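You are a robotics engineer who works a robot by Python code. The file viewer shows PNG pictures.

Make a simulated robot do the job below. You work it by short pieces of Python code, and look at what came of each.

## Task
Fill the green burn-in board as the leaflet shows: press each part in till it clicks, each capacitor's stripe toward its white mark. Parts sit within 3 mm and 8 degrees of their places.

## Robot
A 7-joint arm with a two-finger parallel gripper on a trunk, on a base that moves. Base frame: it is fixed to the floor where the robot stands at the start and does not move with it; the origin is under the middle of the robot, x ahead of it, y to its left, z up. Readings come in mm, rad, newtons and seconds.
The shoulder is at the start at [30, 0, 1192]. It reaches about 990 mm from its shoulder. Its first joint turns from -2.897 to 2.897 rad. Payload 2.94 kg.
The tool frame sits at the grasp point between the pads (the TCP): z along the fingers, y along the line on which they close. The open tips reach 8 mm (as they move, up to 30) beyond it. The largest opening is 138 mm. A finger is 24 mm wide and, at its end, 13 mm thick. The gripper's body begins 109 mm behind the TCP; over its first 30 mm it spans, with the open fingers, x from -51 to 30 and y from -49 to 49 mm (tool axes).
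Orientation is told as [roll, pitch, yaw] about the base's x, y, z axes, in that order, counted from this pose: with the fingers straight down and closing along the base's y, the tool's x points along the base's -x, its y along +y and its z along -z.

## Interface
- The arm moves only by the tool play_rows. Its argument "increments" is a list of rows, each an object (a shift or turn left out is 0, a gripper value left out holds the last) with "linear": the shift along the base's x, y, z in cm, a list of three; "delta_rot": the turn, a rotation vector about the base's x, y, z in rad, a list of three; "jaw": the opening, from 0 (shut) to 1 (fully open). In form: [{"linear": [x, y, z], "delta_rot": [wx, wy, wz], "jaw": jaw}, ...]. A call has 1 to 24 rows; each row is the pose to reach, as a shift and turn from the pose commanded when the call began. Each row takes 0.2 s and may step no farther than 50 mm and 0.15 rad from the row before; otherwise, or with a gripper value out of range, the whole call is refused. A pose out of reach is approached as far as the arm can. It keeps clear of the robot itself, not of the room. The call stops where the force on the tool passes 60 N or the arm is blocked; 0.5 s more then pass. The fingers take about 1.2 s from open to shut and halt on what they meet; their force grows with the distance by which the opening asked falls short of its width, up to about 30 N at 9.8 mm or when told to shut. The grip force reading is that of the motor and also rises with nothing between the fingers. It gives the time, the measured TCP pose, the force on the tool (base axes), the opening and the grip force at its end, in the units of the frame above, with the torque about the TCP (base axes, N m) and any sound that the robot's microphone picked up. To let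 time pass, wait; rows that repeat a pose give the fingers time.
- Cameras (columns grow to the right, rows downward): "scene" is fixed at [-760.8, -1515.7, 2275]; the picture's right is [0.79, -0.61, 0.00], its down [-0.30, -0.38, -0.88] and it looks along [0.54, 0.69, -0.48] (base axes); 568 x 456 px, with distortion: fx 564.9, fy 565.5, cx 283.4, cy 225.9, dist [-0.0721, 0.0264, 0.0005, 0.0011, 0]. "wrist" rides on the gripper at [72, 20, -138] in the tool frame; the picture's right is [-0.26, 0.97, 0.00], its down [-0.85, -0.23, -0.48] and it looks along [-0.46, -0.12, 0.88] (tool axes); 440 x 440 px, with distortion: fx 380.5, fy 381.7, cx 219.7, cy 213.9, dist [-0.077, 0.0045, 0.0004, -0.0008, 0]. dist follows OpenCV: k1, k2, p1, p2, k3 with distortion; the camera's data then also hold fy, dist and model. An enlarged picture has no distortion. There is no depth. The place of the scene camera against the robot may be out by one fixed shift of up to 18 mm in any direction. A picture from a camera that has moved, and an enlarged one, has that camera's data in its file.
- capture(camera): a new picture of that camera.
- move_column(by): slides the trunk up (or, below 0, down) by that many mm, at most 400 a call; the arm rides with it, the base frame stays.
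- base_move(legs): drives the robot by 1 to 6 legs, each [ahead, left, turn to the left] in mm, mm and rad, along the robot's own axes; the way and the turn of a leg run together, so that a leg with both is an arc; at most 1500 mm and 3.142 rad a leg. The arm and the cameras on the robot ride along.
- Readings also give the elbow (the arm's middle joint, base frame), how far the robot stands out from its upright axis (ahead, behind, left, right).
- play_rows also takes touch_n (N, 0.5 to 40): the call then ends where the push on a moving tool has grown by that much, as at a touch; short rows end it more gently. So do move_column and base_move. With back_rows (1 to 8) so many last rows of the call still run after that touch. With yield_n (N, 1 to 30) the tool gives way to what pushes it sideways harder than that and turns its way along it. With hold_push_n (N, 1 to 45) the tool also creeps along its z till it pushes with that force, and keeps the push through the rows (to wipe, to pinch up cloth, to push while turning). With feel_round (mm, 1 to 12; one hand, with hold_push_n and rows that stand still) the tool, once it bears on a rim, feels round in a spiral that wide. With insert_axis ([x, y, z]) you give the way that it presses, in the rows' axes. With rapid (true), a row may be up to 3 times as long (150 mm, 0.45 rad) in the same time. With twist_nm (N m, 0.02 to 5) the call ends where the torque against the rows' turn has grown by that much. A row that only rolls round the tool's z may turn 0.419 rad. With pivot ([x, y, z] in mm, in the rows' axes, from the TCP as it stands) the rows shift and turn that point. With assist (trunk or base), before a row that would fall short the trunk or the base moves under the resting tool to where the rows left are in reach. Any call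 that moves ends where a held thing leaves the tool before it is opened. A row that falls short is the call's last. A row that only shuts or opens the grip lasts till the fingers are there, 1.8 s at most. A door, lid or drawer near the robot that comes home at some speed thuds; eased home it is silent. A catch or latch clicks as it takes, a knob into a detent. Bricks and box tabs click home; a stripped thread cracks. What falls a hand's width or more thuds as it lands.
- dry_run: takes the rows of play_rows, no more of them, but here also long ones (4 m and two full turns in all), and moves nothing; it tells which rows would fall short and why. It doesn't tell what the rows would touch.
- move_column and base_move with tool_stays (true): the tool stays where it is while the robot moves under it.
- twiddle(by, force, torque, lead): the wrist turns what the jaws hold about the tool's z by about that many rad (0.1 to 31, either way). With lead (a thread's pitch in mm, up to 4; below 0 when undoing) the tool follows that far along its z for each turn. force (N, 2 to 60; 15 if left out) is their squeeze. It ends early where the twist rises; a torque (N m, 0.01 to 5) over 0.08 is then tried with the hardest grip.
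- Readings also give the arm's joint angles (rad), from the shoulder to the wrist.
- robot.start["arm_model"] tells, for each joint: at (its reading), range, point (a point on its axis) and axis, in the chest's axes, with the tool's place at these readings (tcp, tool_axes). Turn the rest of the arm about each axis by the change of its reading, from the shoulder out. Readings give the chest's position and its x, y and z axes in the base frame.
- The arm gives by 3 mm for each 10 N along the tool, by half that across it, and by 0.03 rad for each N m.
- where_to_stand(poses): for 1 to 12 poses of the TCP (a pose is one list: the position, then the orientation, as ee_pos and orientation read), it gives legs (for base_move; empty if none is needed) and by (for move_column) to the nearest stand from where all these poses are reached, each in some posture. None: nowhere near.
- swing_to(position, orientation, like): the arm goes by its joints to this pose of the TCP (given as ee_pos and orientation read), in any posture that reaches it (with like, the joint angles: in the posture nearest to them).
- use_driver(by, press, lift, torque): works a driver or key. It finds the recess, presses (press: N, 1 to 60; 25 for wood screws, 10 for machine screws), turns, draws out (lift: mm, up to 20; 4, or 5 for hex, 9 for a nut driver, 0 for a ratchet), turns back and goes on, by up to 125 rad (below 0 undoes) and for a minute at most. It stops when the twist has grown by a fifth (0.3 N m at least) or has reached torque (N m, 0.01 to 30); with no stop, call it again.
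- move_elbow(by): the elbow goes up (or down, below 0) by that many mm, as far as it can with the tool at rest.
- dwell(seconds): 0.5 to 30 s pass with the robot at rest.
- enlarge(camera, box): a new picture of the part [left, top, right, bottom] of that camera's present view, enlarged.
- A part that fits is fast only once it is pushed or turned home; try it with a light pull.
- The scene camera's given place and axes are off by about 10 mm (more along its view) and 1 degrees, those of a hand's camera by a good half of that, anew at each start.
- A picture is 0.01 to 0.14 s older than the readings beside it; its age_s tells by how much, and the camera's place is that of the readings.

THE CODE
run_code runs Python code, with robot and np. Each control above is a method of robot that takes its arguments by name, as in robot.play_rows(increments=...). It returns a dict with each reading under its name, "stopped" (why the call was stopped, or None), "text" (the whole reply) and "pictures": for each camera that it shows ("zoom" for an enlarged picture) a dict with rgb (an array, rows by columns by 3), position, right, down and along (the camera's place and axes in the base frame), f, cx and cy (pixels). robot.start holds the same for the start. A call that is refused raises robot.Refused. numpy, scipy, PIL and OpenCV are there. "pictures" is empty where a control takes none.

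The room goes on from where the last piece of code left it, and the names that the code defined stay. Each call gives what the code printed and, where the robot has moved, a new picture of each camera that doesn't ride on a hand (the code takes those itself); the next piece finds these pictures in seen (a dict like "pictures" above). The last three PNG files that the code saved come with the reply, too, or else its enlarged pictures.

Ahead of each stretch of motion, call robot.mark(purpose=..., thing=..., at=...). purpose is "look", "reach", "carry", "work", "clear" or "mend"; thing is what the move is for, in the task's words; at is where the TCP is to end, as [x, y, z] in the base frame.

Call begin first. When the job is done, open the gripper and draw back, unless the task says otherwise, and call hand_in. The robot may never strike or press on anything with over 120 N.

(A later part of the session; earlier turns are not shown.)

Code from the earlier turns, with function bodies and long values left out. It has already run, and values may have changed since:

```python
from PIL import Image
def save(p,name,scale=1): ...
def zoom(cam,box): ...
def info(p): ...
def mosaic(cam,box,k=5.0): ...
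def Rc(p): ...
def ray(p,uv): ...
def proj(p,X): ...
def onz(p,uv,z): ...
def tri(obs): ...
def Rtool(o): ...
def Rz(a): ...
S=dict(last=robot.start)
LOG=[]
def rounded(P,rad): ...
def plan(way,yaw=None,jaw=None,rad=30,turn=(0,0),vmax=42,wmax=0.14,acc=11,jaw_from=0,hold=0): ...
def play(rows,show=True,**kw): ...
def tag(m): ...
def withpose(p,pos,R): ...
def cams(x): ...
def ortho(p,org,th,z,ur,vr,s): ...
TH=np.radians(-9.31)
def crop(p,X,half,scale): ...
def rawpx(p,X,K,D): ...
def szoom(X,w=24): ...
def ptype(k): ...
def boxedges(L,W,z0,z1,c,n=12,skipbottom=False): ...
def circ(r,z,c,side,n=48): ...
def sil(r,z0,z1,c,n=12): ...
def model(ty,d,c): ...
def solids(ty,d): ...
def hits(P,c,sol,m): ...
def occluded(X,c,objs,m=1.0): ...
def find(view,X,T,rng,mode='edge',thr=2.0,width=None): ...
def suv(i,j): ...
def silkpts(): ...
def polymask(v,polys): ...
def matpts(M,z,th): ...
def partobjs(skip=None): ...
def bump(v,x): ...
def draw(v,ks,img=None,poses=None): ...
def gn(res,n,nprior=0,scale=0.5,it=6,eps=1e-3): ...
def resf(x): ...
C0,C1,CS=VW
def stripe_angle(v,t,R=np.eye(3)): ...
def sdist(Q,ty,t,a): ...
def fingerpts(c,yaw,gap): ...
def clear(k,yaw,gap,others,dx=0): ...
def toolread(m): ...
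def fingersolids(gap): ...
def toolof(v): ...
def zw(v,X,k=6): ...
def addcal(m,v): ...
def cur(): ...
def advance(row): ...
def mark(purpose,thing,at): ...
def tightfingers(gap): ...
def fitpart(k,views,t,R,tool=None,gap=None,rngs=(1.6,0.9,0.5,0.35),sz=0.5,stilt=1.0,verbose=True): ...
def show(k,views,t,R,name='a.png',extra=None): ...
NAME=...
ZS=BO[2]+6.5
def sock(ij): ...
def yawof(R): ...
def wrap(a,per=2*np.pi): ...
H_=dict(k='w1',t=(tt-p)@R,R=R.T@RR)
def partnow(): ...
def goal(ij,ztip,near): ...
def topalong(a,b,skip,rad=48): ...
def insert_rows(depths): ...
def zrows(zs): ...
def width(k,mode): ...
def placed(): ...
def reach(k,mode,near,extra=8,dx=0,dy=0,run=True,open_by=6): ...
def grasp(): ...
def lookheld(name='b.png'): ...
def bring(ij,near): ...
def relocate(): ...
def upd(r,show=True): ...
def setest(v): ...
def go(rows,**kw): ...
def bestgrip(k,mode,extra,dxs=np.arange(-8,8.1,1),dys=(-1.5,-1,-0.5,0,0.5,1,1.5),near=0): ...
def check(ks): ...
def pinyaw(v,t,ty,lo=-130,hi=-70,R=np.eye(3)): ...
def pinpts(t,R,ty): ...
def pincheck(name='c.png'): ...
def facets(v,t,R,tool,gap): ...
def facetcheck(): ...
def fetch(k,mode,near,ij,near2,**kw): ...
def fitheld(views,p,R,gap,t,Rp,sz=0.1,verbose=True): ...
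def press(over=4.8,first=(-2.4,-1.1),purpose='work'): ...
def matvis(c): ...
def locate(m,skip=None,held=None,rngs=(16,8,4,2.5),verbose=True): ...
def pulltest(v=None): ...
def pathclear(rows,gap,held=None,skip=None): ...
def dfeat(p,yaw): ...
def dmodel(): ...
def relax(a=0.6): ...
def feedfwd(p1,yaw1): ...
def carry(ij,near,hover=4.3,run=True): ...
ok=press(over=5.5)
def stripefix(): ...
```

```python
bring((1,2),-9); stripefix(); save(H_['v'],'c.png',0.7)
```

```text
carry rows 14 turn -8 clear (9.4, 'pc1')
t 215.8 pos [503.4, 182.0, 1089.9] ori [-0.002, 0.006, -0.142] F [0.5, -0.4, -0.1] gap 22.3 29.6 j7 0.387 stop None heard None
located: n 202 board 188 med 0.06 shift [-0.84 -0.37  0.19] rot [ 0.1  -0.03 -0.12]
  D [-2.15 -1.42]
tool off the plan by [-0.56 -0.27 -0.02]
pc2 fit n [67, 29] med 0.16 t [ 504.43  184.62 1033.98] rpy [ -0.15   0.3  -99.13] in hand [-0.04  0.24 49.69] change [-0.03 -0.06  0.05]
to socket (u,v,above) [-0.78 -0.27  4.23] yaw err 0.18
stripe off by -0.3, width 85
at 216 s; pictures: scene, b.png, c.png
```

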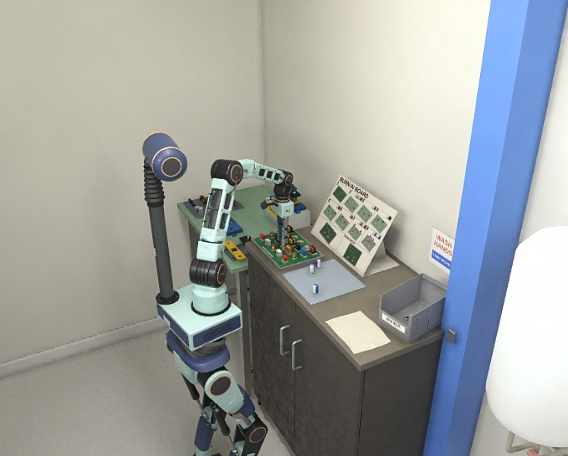

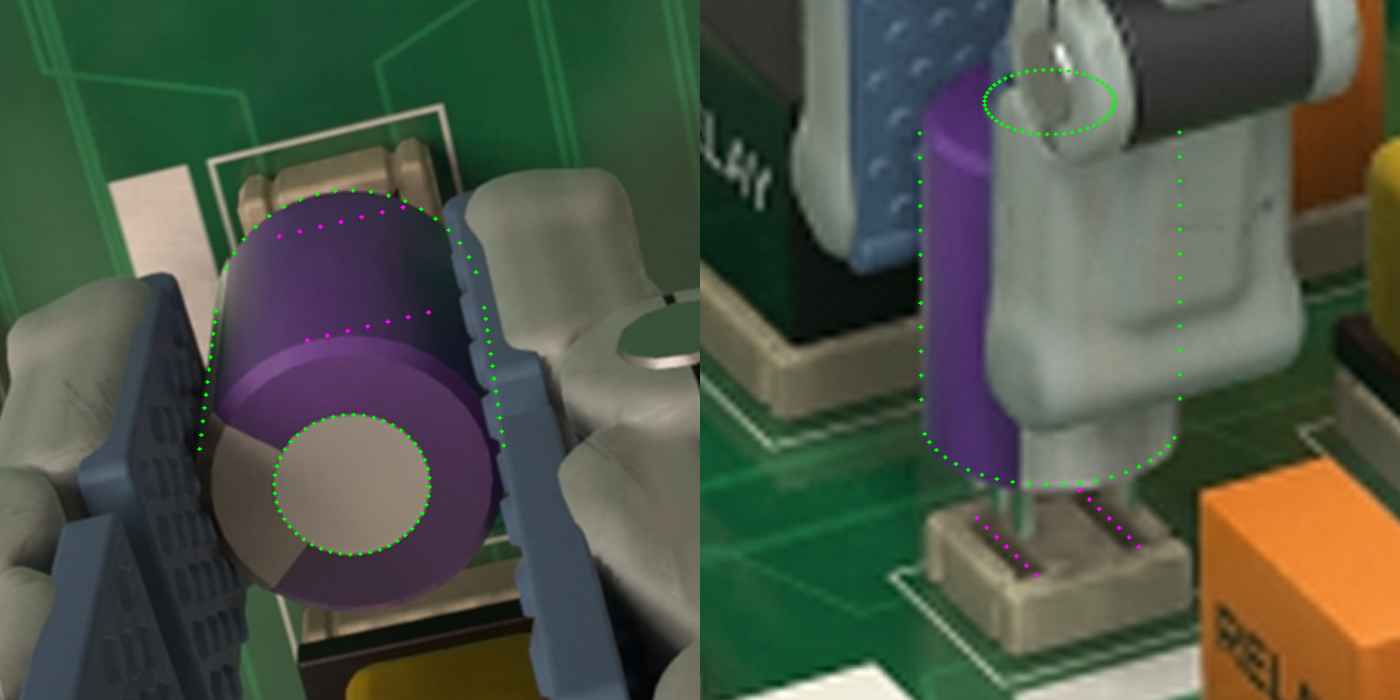

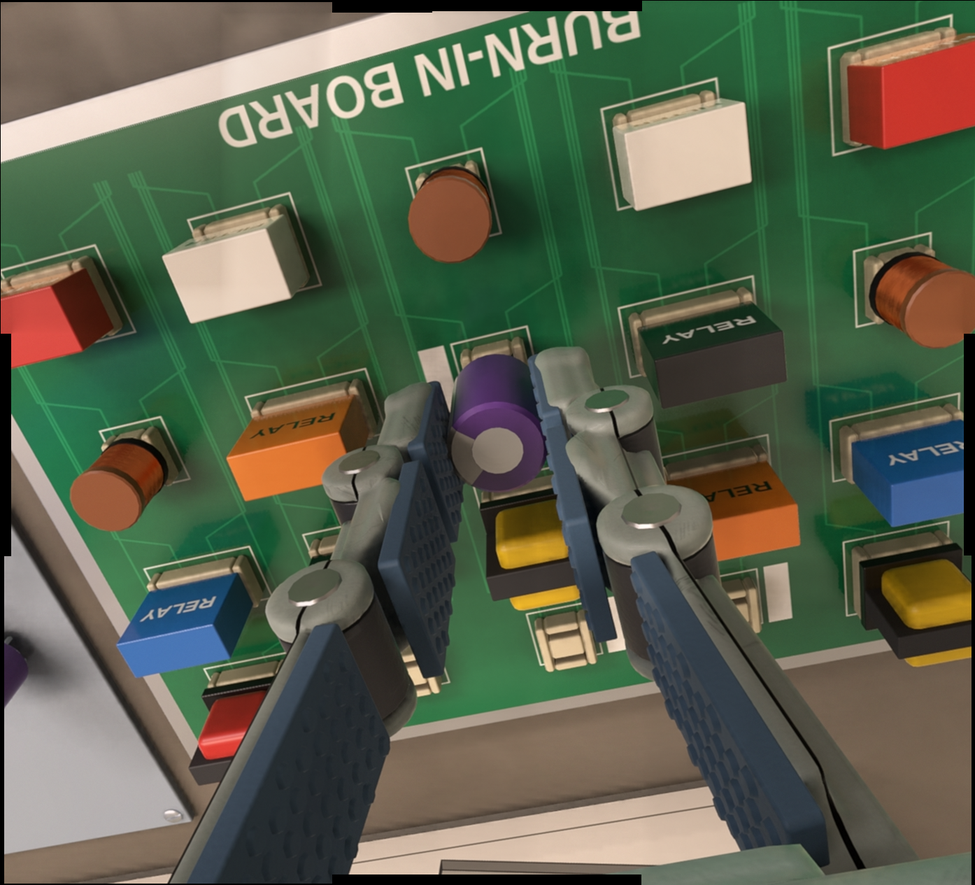

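```python
relax(0.6); ok=press(over=4.5); print(ok)
def fetchcap(k,yaw,ij,yaw2):
    n=len(LOG); reach(k,'free',yaw); assert not any(l.get('heard') for l in LOG[n:])
    relax(0.6); grasp(); assert abs(S['last']['finger_gap']-22)<2; stripefix(); bring(ij,yaw2); stripefix()
if ok: fetchcap('pc1',-9,(3,3),-9)
```

```text
t 217.5 pos [503.2, 182.2, 1079.7] ori [0.0, -0.007, -0.145] F [0.7, 0.5, 10.3] gap 22.3 29.9 j7 0.391 stop None heard snap
part to socket (u,v,above) [ 0.13  0.11 -5.7 ] n 181
t 219.4 pos [503.3, 182.2, 1079.7] ori [-0.002, -0.005, -0.145] F [-1.1, 0.8, 0.1] gap 22.3 29.5 j7 0.391 stop stopped in row 7: the force on the tool changed by as much as was asked; the commanded pose now lies on the row's line, as far along as the tool got heard None
part to socket (u,v,above) [ 0.12  0.11 -5.69] n 181
pull rows [2.5 4.4 4.9 5.4 5.9 6.4 6.9 7.4 7.9]
True
reach rows 11 turn -1 clear (7.3, 'pc1') (2.8, 'pc2') grip clear (20.3, 'bc1')
t 222.6 pos [535.3, -19.1, 1089.6] ori [0.004, -0.002, -0.15] F [-0.1, -0.4, -0.6] gap 31.9 0.1 j7 -0.031 stop None heard None
located: n 536 board 41 med 0.22 shift [-0.26 -0.13 -0.26] rot [ 0.04 -0.05 -0.03]
  D [-1.17 -1.36]
tool off the plan by [ 0.66 -0.08  0.19]
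t 224.6 pos [534.8, -18.1, 1062.8] ori [-0.005, 0.001, -0.16] F [-0.4, -0.5, 0.9] gap 21.9 29.6 j7 -0.026 stop None heard None
located: n 377 board 40 med 0.25 shift [ 0.17 -0.5  -0.09] rot [ 0.03 -0.05  0.  ]
  D [-0.61 -0.76]
tool off the plan by [ 0.48  0.45 -0.79]
pc1 fit n [66, 23] med 0.11 t [ 537.44  -15.74 1009.  ] rpy [  0.17   0.03 -99.25] in hand [ 0.2   0.27 48.21] change [-0.18 -0.03  0.  ]
stripe off by -0.3, width 85
carry rows 11 turn 0 clear (14.1, 'rx')
t 227.1 pos [583.4, 115.7, 1089.3] ori [-0.002, 0.002, -0.159] F [-0.2, -0.3, -0.2] gap 21.9 29.9 j7 0.23 stop None heard None
located: n 134 board 134 med 0.14 shift [ 0.36  0.02 -0.38] rot [ 0.07 -0.02 -0.06]
  D [-2.09 -0.64]
tool off the plan by [-0.83  0.21  0.6 ]
pc1 fit n [65, 23] med 0.15 t [ 586.79  118.72 1034.67] rpy [  0.23   0.22 -99.5 ] in hand [ 0.17  0.26 48.19] change [-0.03 -0.04 -0.02]
to socket (u,v,above) [-0.85  0.02  4.92] yaw err -0.19
stripe off by -0.3, width 82
at 227 s; pictures: scene, c.png, a.png, b.png
```

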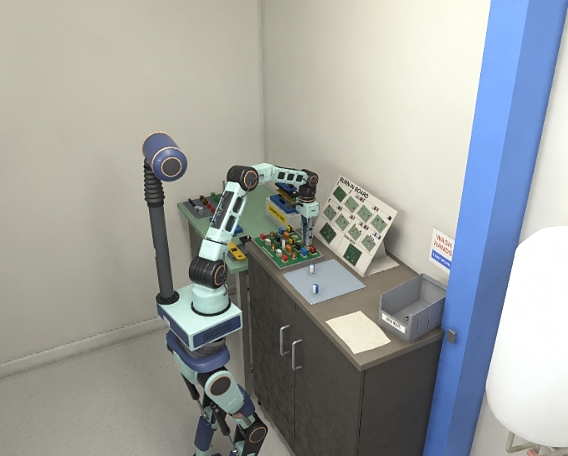

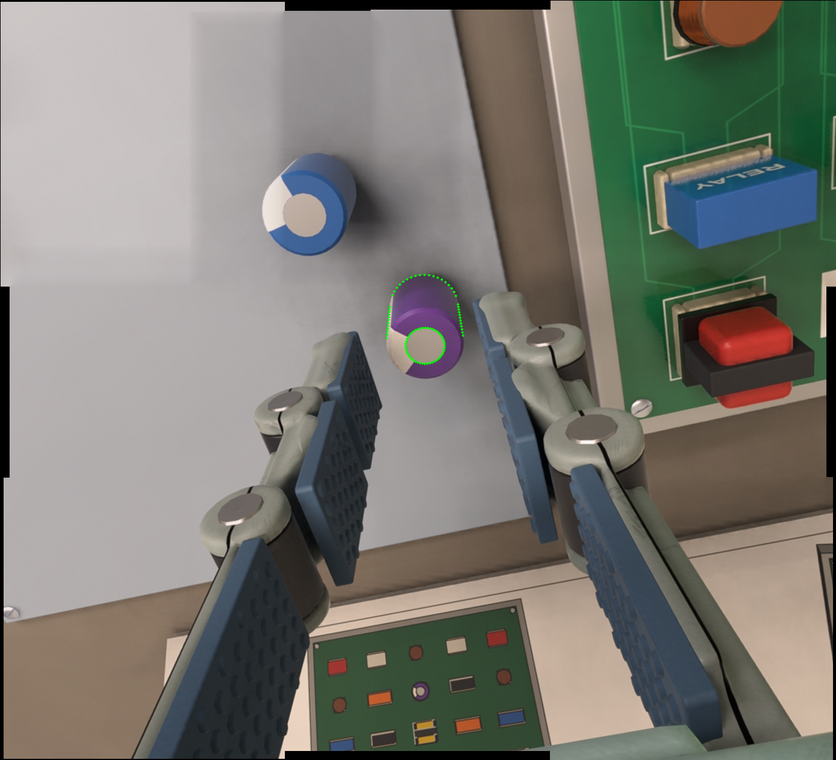

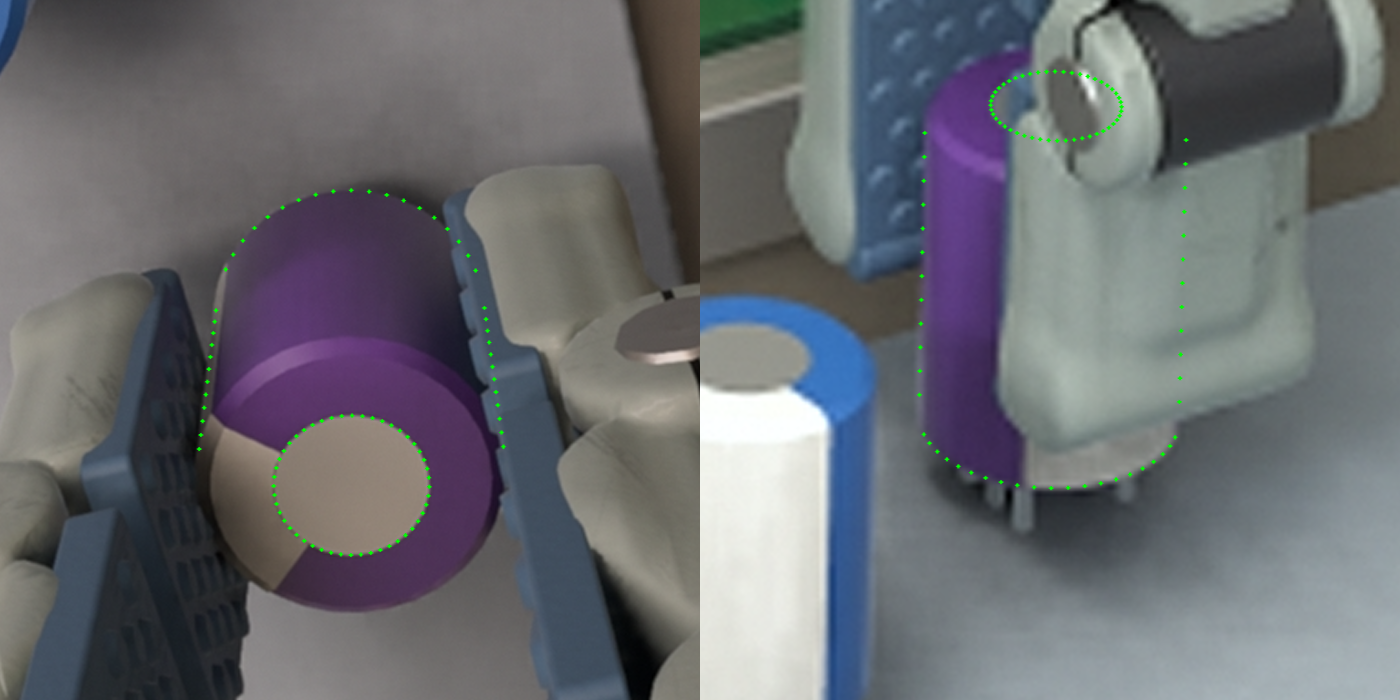

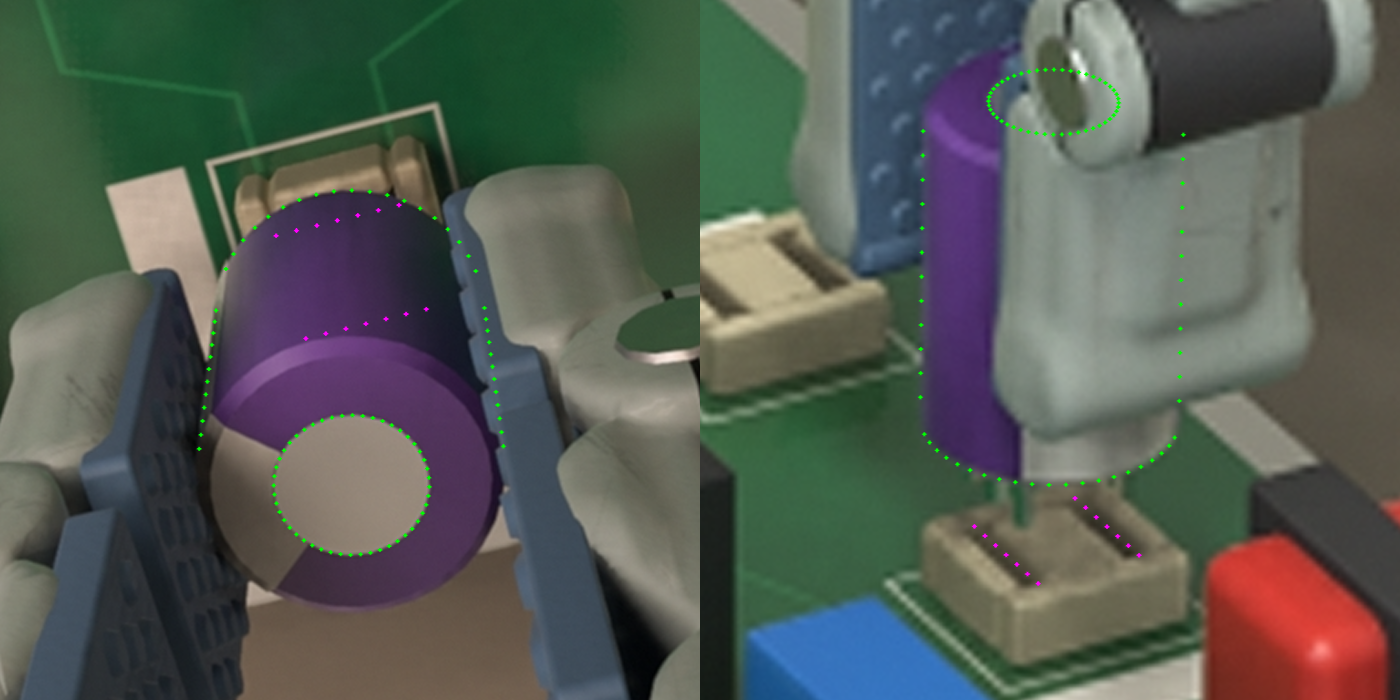

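```python
relax(0.6); ok=press(over=4.5); print(ok)
def carry(ij,near,hover=4.3,run=True):
    k=H_['k']; H_['ij']=ij; p0,o0=cur(); g,yaw=goal(ij,ZS+hover,near); ff=feedfwd(g,yaw); g=g-ff
    z=topalong(p0,g,k)+H_['t'][2]+22
    rows=plan([[p0[0],p0[1],z],[g[0],g[1],z],g],yaw,rad=[(30,35),(35,20)],turn=(10,z-g[2]-16),acc=10,wmax=0.145)
    c=pathclear(rows,S['last']['finger_gap'],k); print('carry rows',len(rows),'turn %.0f'%np.degrees(yaw-o0[2]),'clear',c)
    assert c[0]>3.0 and len(rows)<=24
    txt=robot.dry_run(increments=rows)['text']; assert 'every row' in txt,txt
    if run:
        mark('carry',NAME[k],g); r=go(rows); S['est']=(cur()[0]+ff,cur()[1]); S['D']=S['D']+ff; return r
if ok: fetchcap('bc2',90,(3,1),-15)
```

```text
t 229.0 pos [586.4, 116.5, 1077.9] ori [0.0, -0.003, -0.149] F [-1.7, 0.3, 7.3] gap 21.9 29.5 j7 0.22 stop None heard snap
part to socket (u,v,above) [ 0.17  0.31 -5.69] n 131
t 230.8 pos [586.5, 116.5, 1077.9] ori [-0.002, -0.002, -0.149] F [0.2, -0.4, -0.4] gap 21.9 29.7 j7 0.22 stop stopped in row 6: the force on the tool changed by as much as was asked; the commanded pose now lies on the row's line, as far along as the tool got heard None
part to socket (u,v,above) [ 0.16  0.3  -5.7 ] n 131
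pull rows [2.5 4.4 4.9 5.4 5.9 6.4 6.9 7.4 7.9]
True
reach rows 17 turn 99 clear (7.3, 'bc2') (2.6, 'pc1') grip clear (111.3, 'bc1')
t 235.2 pos [408.2, -155.6, 1089.8] ori [0.001, -0.003, 1.575] F [0.0, 1.0, -0.4] gap 30.8 0.1 j7 -2.016 stop None heard None
located: n 109 board 0 med 0.16 shift [ 0.59  0.4  -0.28] rot [-0.02  0.07 -0.01]
  D [-0.57 -1.07]
tool off the plan by [ 1.05 -0.31  0.33]
t 237.1 pos [407.4, -156.7, 1063.2] ori [-0.005, 0.003, 1.573] F [-0.1, -0.2, 0.3] gap 21.8 30.4 j7 -2.025 stop None heard None
located: n 13 board 0 med 0.05 shift [ 0.15 -0.02 -0.04] rot [-0.   -0.   -0.02]
bc2 fit n [21, 41] med 0.72 t [ 409.59 -152.16 1009.09] rpy [  -0.07   -0.17 -174.25] in hand [-0.14  0.21 48.91] change [-0.14 -0.09 -0.09]
stripe off by -6.8, width 90
carry rows 18 turn -98 clear (14.3, 'yx1')
t 241.2 pos [602.3, 217.6, 1088.4] ori [-0.005, 0.006, -0.143] F [0.3, -0.4, -0.6] gap 21.8 29.6 j7 0.421 stop None heard None
located: n 136 board 136 med 0.17 shift [-0.64  0.86 -0.39] rot [ 0.04 -0.06 -0.12]
  D [-1.81 -0.59]
tool off the plan by [-0.23  0.12 -0.6 ]
bc2 fit n [64, 24] med 0.64 t [ 605.21  221.05 1033.53] rpy [ 0.2  -0.27 80.6 ] in hand [-1.31  0.23 48.83] change [-1.17 -0.07 -0.08]
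to socket (u,v,above) [ 0.77 -0.02  3.78] yaw err -0.09
stripe off by 6.7, width 86
at 241 s; pictures: scene, c.png, a.png, b.png
```

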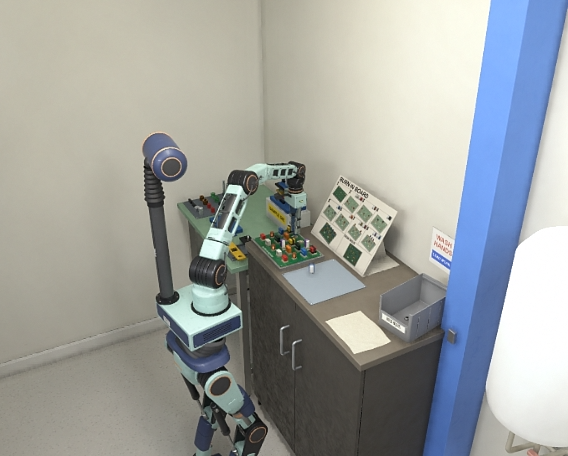

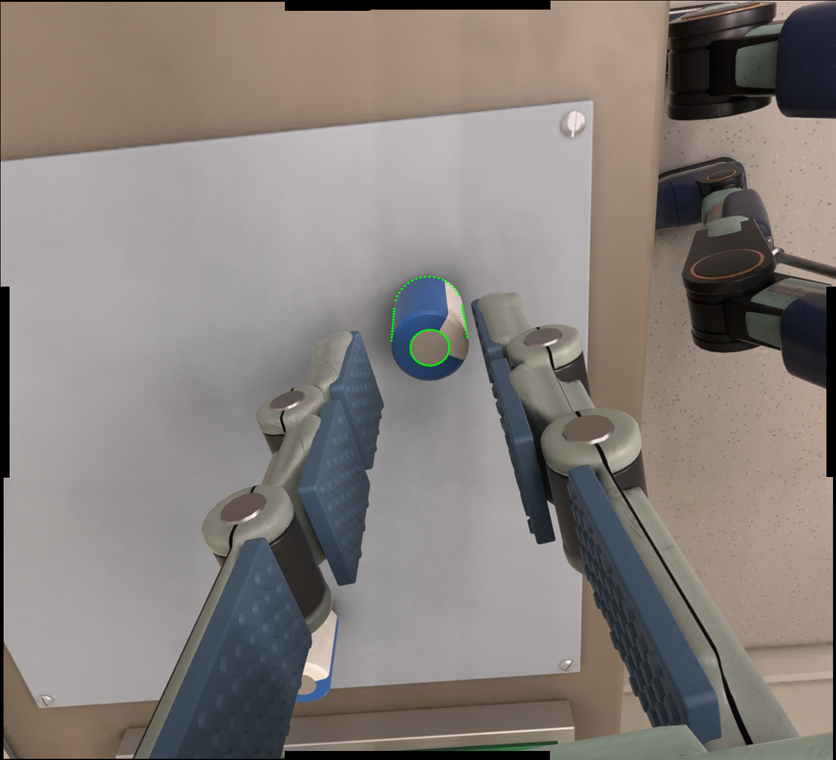

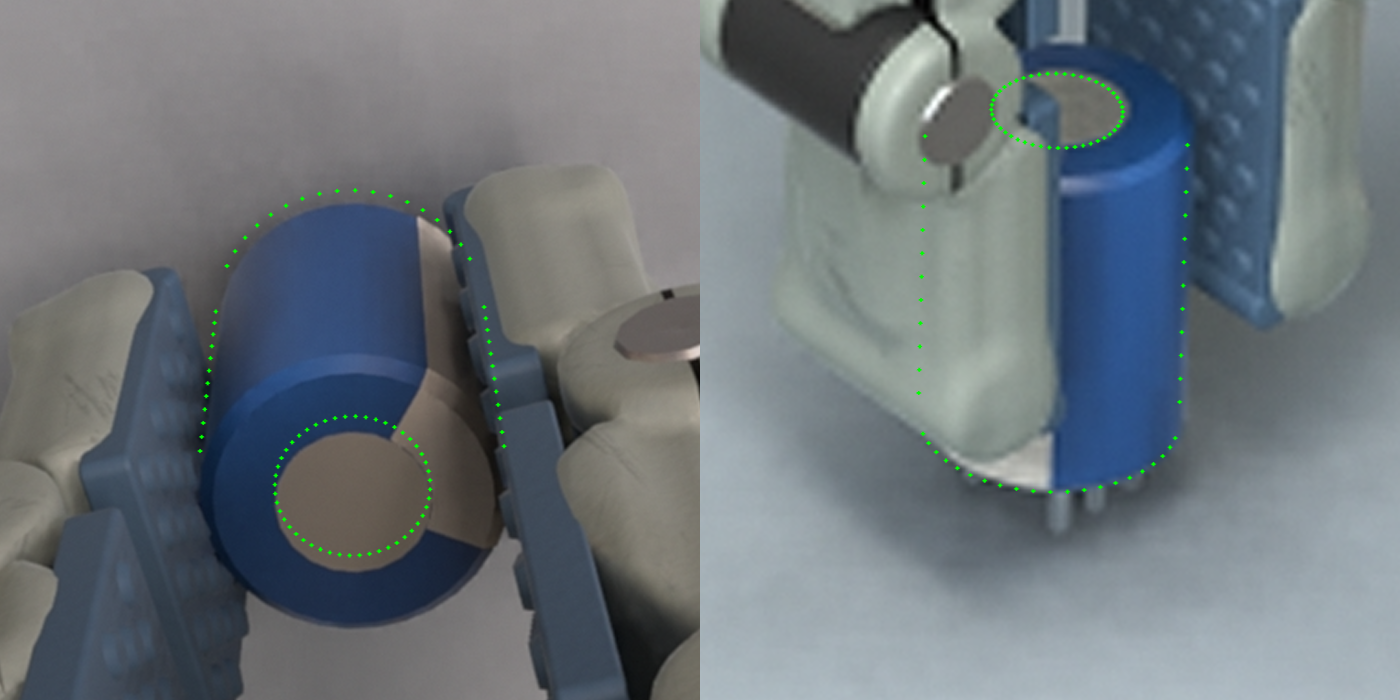

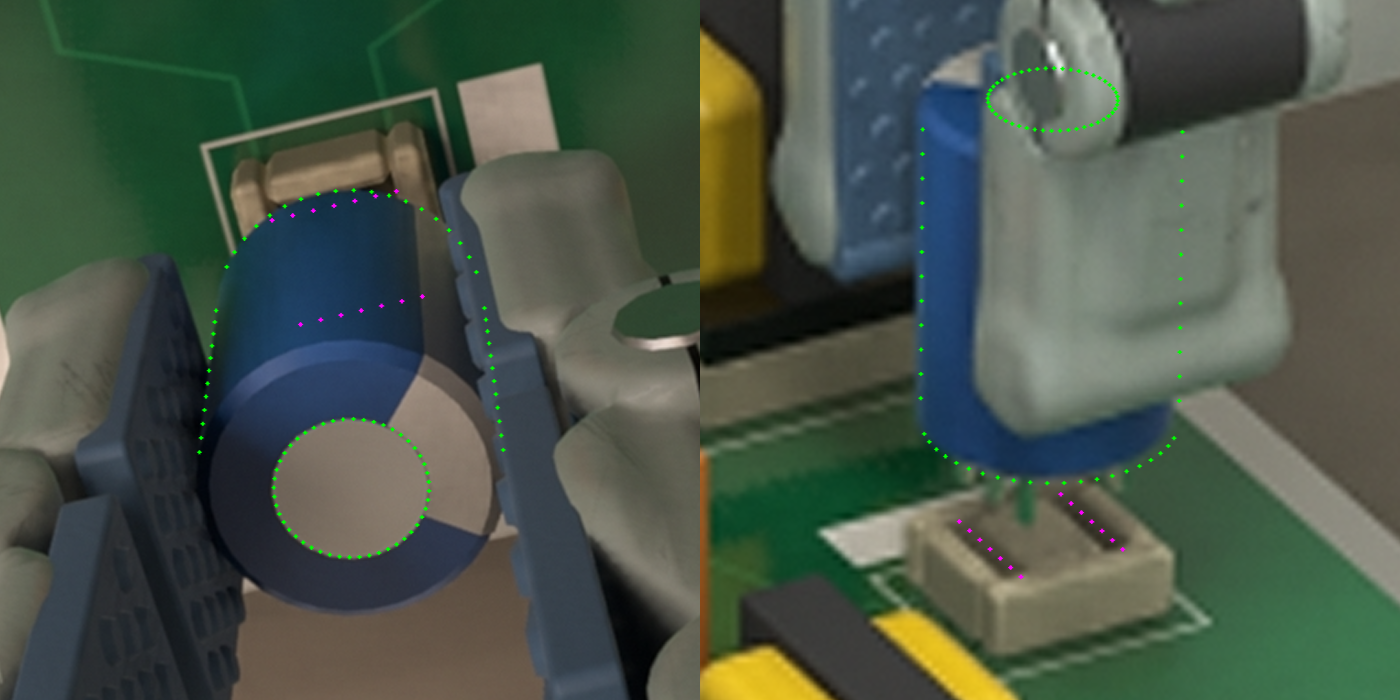

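```python
def refit():
    p,R=toolof(H_['v'])
    for _ in range(2):
        t,Rp=partnow(); t2,R2=fitheld(H_['views'],p,R,S['last']['finger_gap'],t,Rp,sz=2.0); H_.update(t=(t2-p)@R,R=R.T@R2)
    stripefix(); t,Rp=partnow()
    if 'ij' in H_: print('to socket',(t-sock(H_['ij']))@Rz(TH)-[0,0,6.5],np.degrees(yawof(Rp)))
    show(H_['k'],H_['views'],t,Rp,'b.png',pinpts(t,Rp,'cap'))
refit()
```

```text
bc2 fit n [65, 22] med 0.17 t [ 604.86  221.18 1034.41] rpy [ 0.08 -0.39 87.35] in hand [-0.95  0.3  47.95] change [ 0.36  0.   -0.88]
bc2 fit n [65, 22] med 0.16 t [ 604.87  221.2  1034.4 ] rpy [ 0.07 -0.43 87.35] in hand [-0.96  0.33 47.95] change [-0.01  0.03  0.01]
stripe off by -0.0, width 86
to socket [0.42 0.07 4.65] 87.34677993444149
at 241 s; pictures: b.png
```

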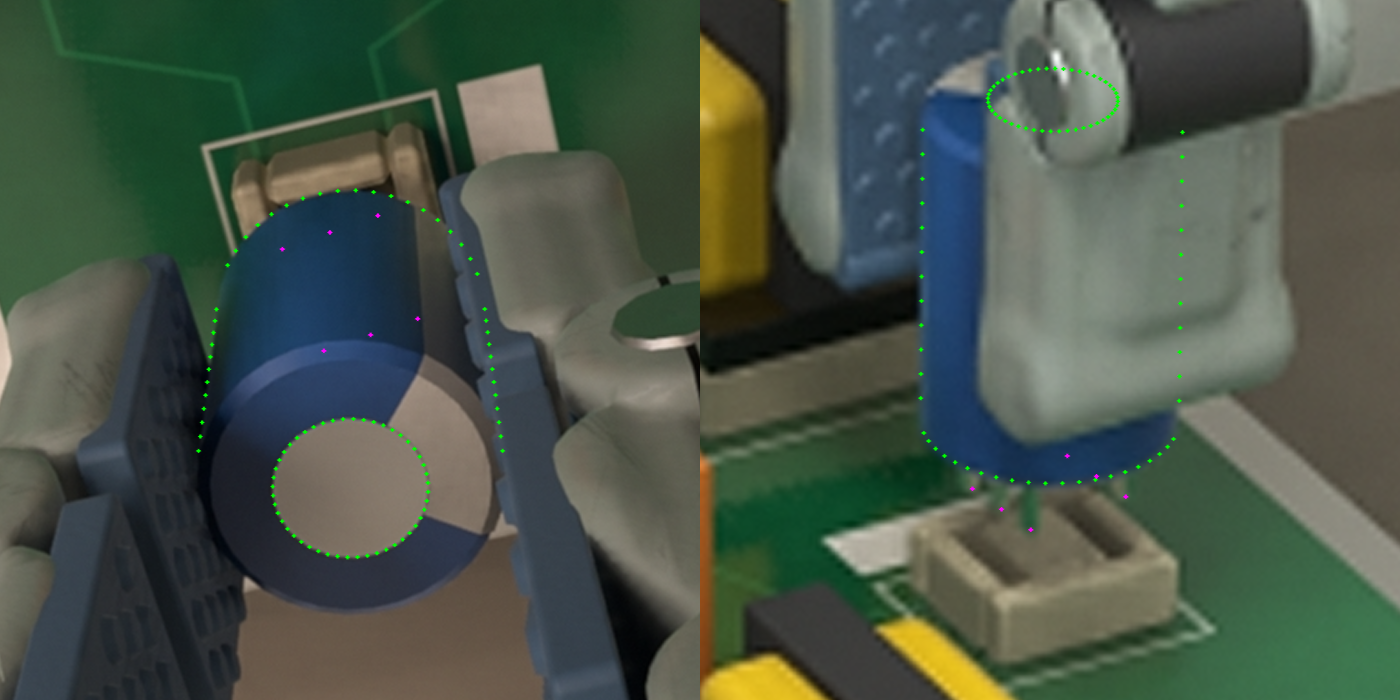

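```python
relax(0.6); ok=press(over=4.5,first=(-3.5,-2.3,-1.1)); print(ok)
if ok:
    reach('bc1','free',50); relax(0.6); grasp(); refit()
```

```text
t 243.2 pos [602.2, 219.3, 1079.2] ori [0.006, 0.0, -0.256] F [0.0, -0.3, 7.9] gap 21.8 29.9 j7 0.518 stop None heard snap
part to socket (u,v,above) [ 0.08  0.08 -5.77] n 128
t 244.9 pos [602.4, 219.3, 1079.2] ori [0.002, 0.003, -0.254] F [0.7, 0.1, -0.4] gap 21.8 29.3 j7 0.518 stop stopped in row 6: the force on the tool changed by as much as was asked; the commanded pose now lies on the row's line, as far along as the tool got heard None
part to socket (u,v,above) [ 0.06  0.08 -5.72] n 128
pull rows [2.4 4.3 4.8 5.3 5.8 6.3 6.8 7.3 7.8]
True
reach rows 14 turn 65 clear (7.3, 'bc1') (2.0, 'bc2') grip clear (77.0, 'ind1')
t 248.6 pos [489.2, -32.5, 1089.8] ori [0.006, -0.005, 0.872] F [0.9, 0.1, -0.1] gap 30.3 0.2 j7 -0.99 stop None heard None
located: n 285 board 39 med 0.20 shift [-0.05 -0.02 -0.24] rot [ 0.04  0.02 -0.07]
  D [-0.99 -0.03]
tool off the plan by [ 0.69  0.63 -0.66]
t 250.6 pos [489.2, -33.9, 1063.1] ori [-0.006, 0.003, 0.881] F [0.5, -0.2, -0.2] gap 21.8 29.5 j7 -0.986 stop None heard None
located: n 61 board 19 med 0.14 shift [-0.18  1.36  0.05] rot [ 0.09  0.03 -0.05]
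bc1 fit n [66, 65] med 0.41 t [ 490.89  -30.41 1009.02] rpy [  -0.21   -0.1  -131.75] in hand [ 0.32  0.22 48.98] change [ 0.32 -0.08 -0.02]
bc1 fit n [66, 64] med 0.39 t [ 490.84  -30.4  1009.04] rpy [  -0.3    -0.13 -131.75] in hand [ 0.34  0.26 48.96] change [ 0.02 -0.04 -0.02]
bc1 fit n [66, 64] med 0.40 t [ 490.83  -30.38 1009.04] rpy [  -0.34   -0.14 -131.75] in hand [ 0.34  0.28 48.96] change [-0.   -0.02  0.01]
stripe off by -0.3, width 86
at 251 s; pictures: scene, c.png, a.png, b.png
```

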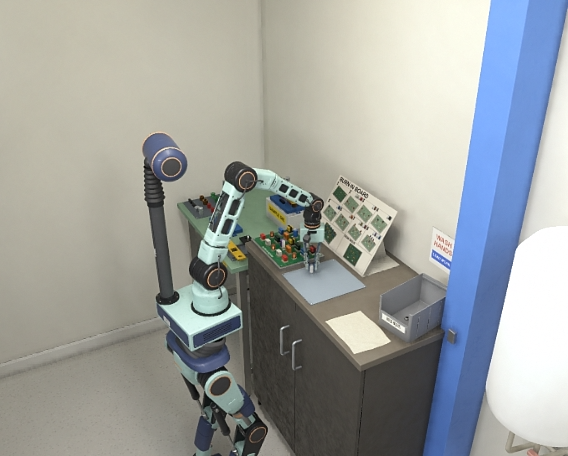

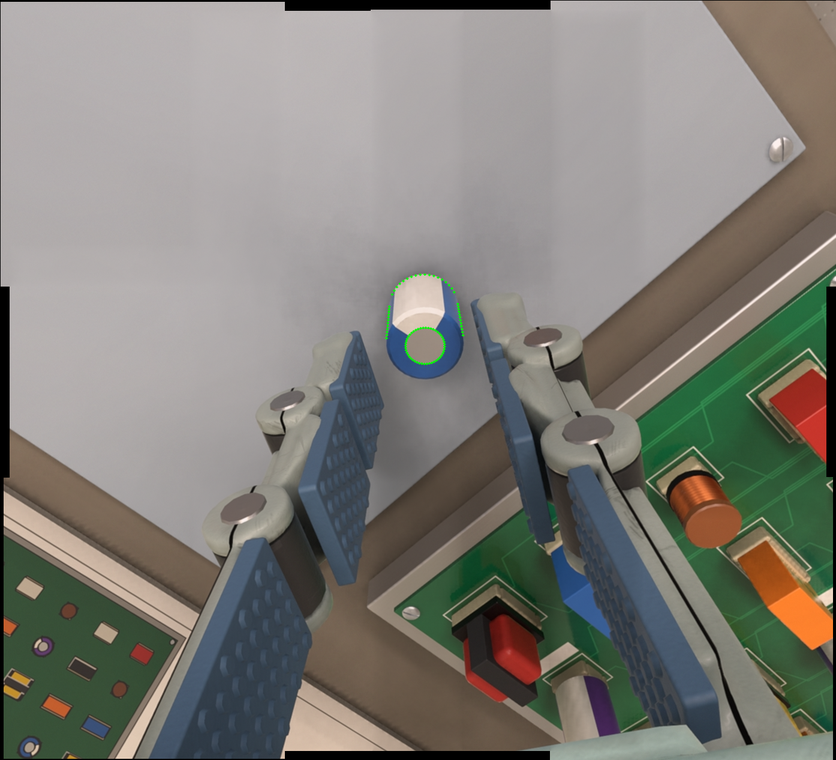

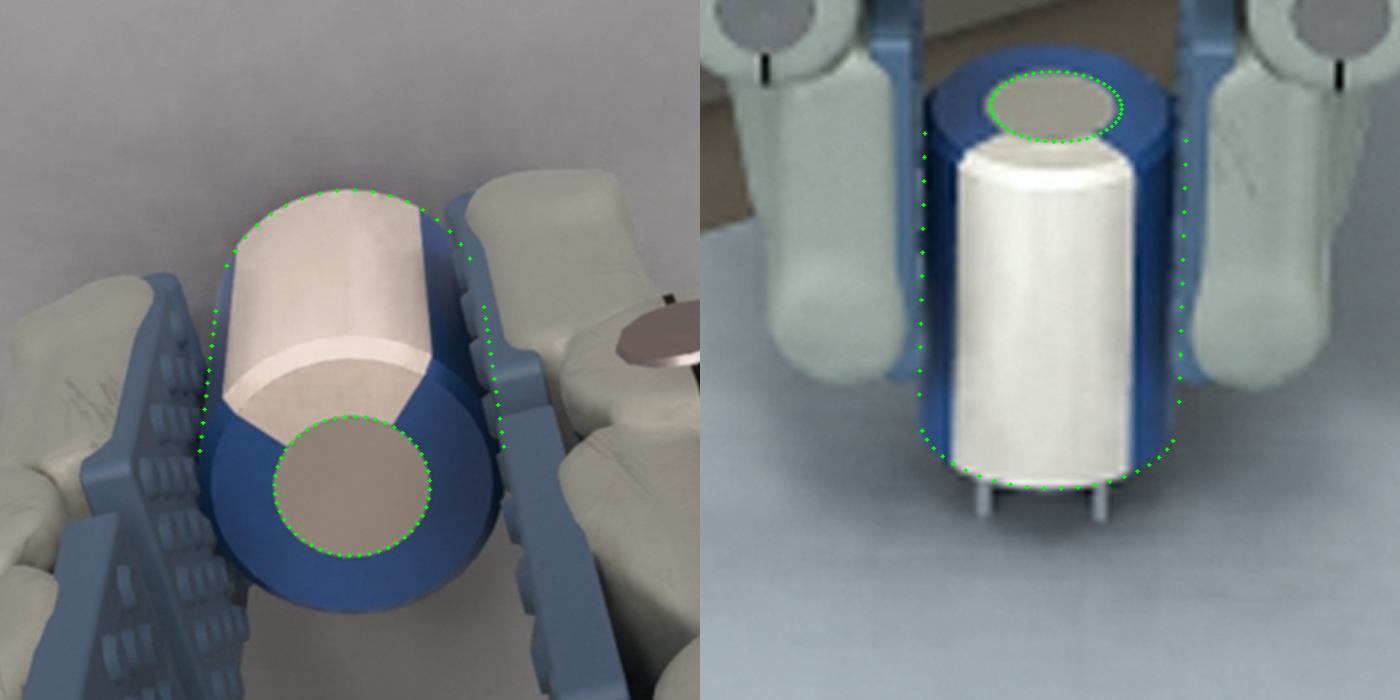

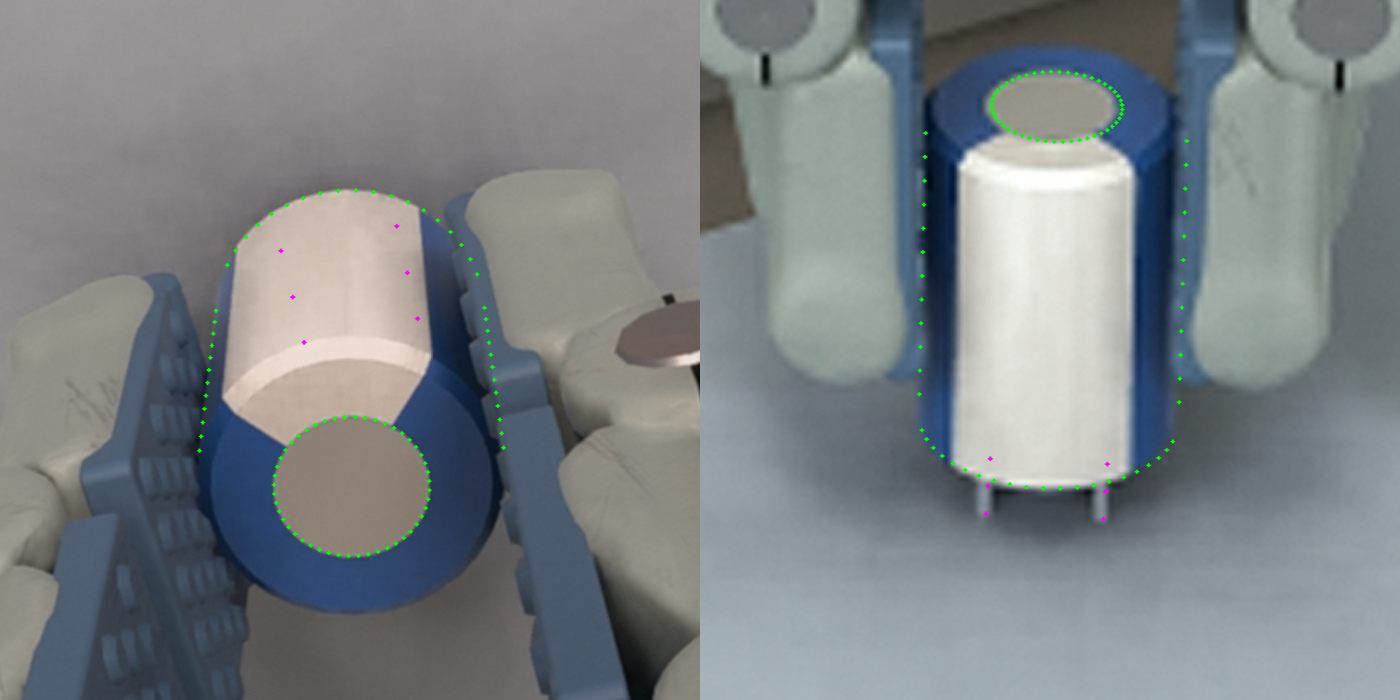

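```python
bring((3,2),-97); refit()
```

```text
carry rows 22 turn -147 clear (11.0, 'yx2')
t 255.5 pos [594.1, 168.1, 1089.3] ori [-0.008, 0.002, -1.69] F [0.4, 0.7, -0.5] gap 21.8 29.4 j7 1.777 stop None heard None
located: n 128 board 128 med 0.19 shift [-0.66 -0.85  0.19] rot [ 0.05 -0.05 -0.03]
  D [-2.1  -0.79]
tool off the plan by [ 0.21 -0.12  0.38]
bc1 fit n [66, 49] med 0.17 t [ 595.95  170.04 1034.65] rpy [ 0.04 -0.38 81.09] in hand [ 0.39  0.29 48.74] change [ 0.06 -0.01 -0.22]
to socket (u,v,above) [-0.12  0.14  4.9 ] yaw err 0.40
bc1 fit n [65, 49] med 0.13 t [ 595.95  170.07 1034.76] rpy [ 0.04 -0.36 81.09] in hand [ 0.43  0.29 48.63] change [ 0.03 -0.01 -0.11]
bc1 fit n [66, 49] med 0.14 t [ 595.95  170.07 1034.76] rpy [ 0.04 -0.35 81.09] in hand [ 0.42  0.29 48.63] change [-0.01 -0.01 -0.  ]
stripe off by -1.1, width 118
Traceback (most recent call last):
  File "code66", line 1, in <module>
    bring((3,2),-97); refit()
                      ~~~~~^^
  File "code64", line 5, in refit
    stripefix(); t,Rp=partnow()
    ~~~~~~~~~^^
  File "code60", line 4, in stripefix
    assert abs(w-86)<5 and abs(a)<0.2
           ^^^^^^^^^^^^^^^^^^^^^^^^^^
AssertionError
at 255 s; pictures: scene, b.png
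```

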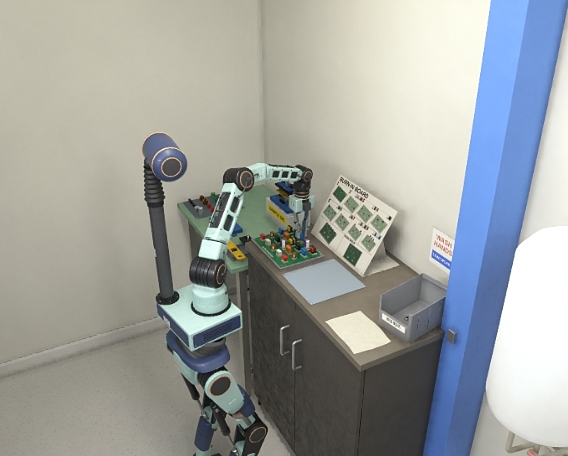

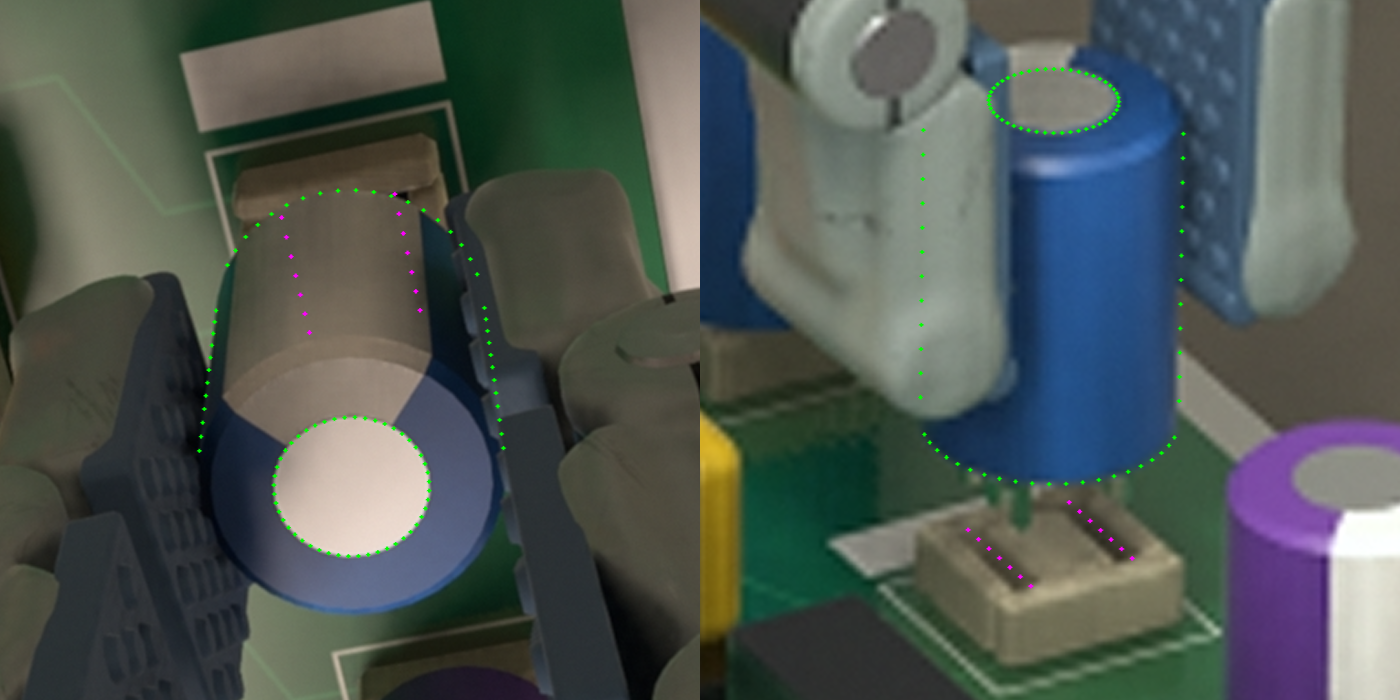

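```python
relax(0.5); ok=press(over=4.5); print(ok)
if ok:
    placed(); p0,o0=cur(); end=np.array([425,205,1250.]); n=len(LOG)
    mark('clear','blue capacitor',end)
    go([dict(linear=[0,0,0],delta_rot=[0,0,0],jaw=(S['last']['finger_gap']+6)/138.)])
    rows=plan([p0+[0,0,70],end],0.0,jaw=138,jaw_from=60,rad=[(35,50)],turn=(40,0),acc=10); print(len(rows),pathclear(rows,28))
    go(rows)
    MF=tag(mosaic('wrist',[0,20,440,380],4)); VF=locate(MF); Image.fromarray(VF['rgb'][::-1,::-1]).save('a.png')
    GF=withpose(mosaic('scene',[245,215,330,280],13),CS['position'],Rc(CS)); save(GF,'b.png')
    print([(l['t'],l['heard']) for l in LOG if l.get('heard')])
```

```text
t 257.3 pos [594.6, 167.3, 1078.8] ori [0.003, 0.001, -1.698] F [0.1, -0.1, 9.8] gap 21.8 30.6 j7 1.782 stop None heard snap
part to socket (u,v,above) [ 0.22 -0.07 -5.99] n 120
t 259.3 pos [594.7, 167.4, 1078.8] ori [0.002, -0.001, -1.698] F [-0.6, -0.6, 0.3] gap 21.8 30.2 j7 1.784 stop stopped in row 8: the force on the tool changed by as much as was asked; the commanded pose now lies on the row's line, as far along as the tool got heard None
part to socket (u,v,above) [ 0.2  -0.07 -5.88] n 119
pull rows [2.3 4.1 4.6 5.1 5.6 6.1 6.6 7.1 7.6]
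True
t 259.9 pos [594.8, 167.4, 1078.9] ori [0.002, -0.001, -1.698] F [0.7, 0.1, 0.3] gap 27.6 0.0 j7 1.784 stop None heard None
17 (2.7, 'bc1')
t 263.8 pos [424.1, 201.0, 1256.4] ori [0.004, -0.001, -0.004] F [0.3, 0.7, -0.4] gap 138.1 0.1 j7 0.45 stop None heard None
located: n 305 board 305 med 0.05 shift [-1.26 -0.3   0.02] rot [0.09 0.01 0.02]
[(12.5, 'snap'), (26.6, 'snap'), (38.7, 'snap'), (51.1, 'snap'), (51.6, 'pop'), (53.9, 'snap'), (66.1, 'snap'), (79.6, 'snap'), (90.2, 'snap'), (103.5, 'snap'), (117.1, 'snap'), (131.0, 'snap'), (143.7, 'snap'), (156.9, 'snap'), (168.7, 'snap'), (181.1, 'snap'), (193.9, 'snap'), (205.7, 'snap'), (217.5, 'snap'), (229.0, 'snap'), (243.2, 'snap'), (257.3, 'snap')]
at 264 s; pictures: scene, a.png, b.png
```

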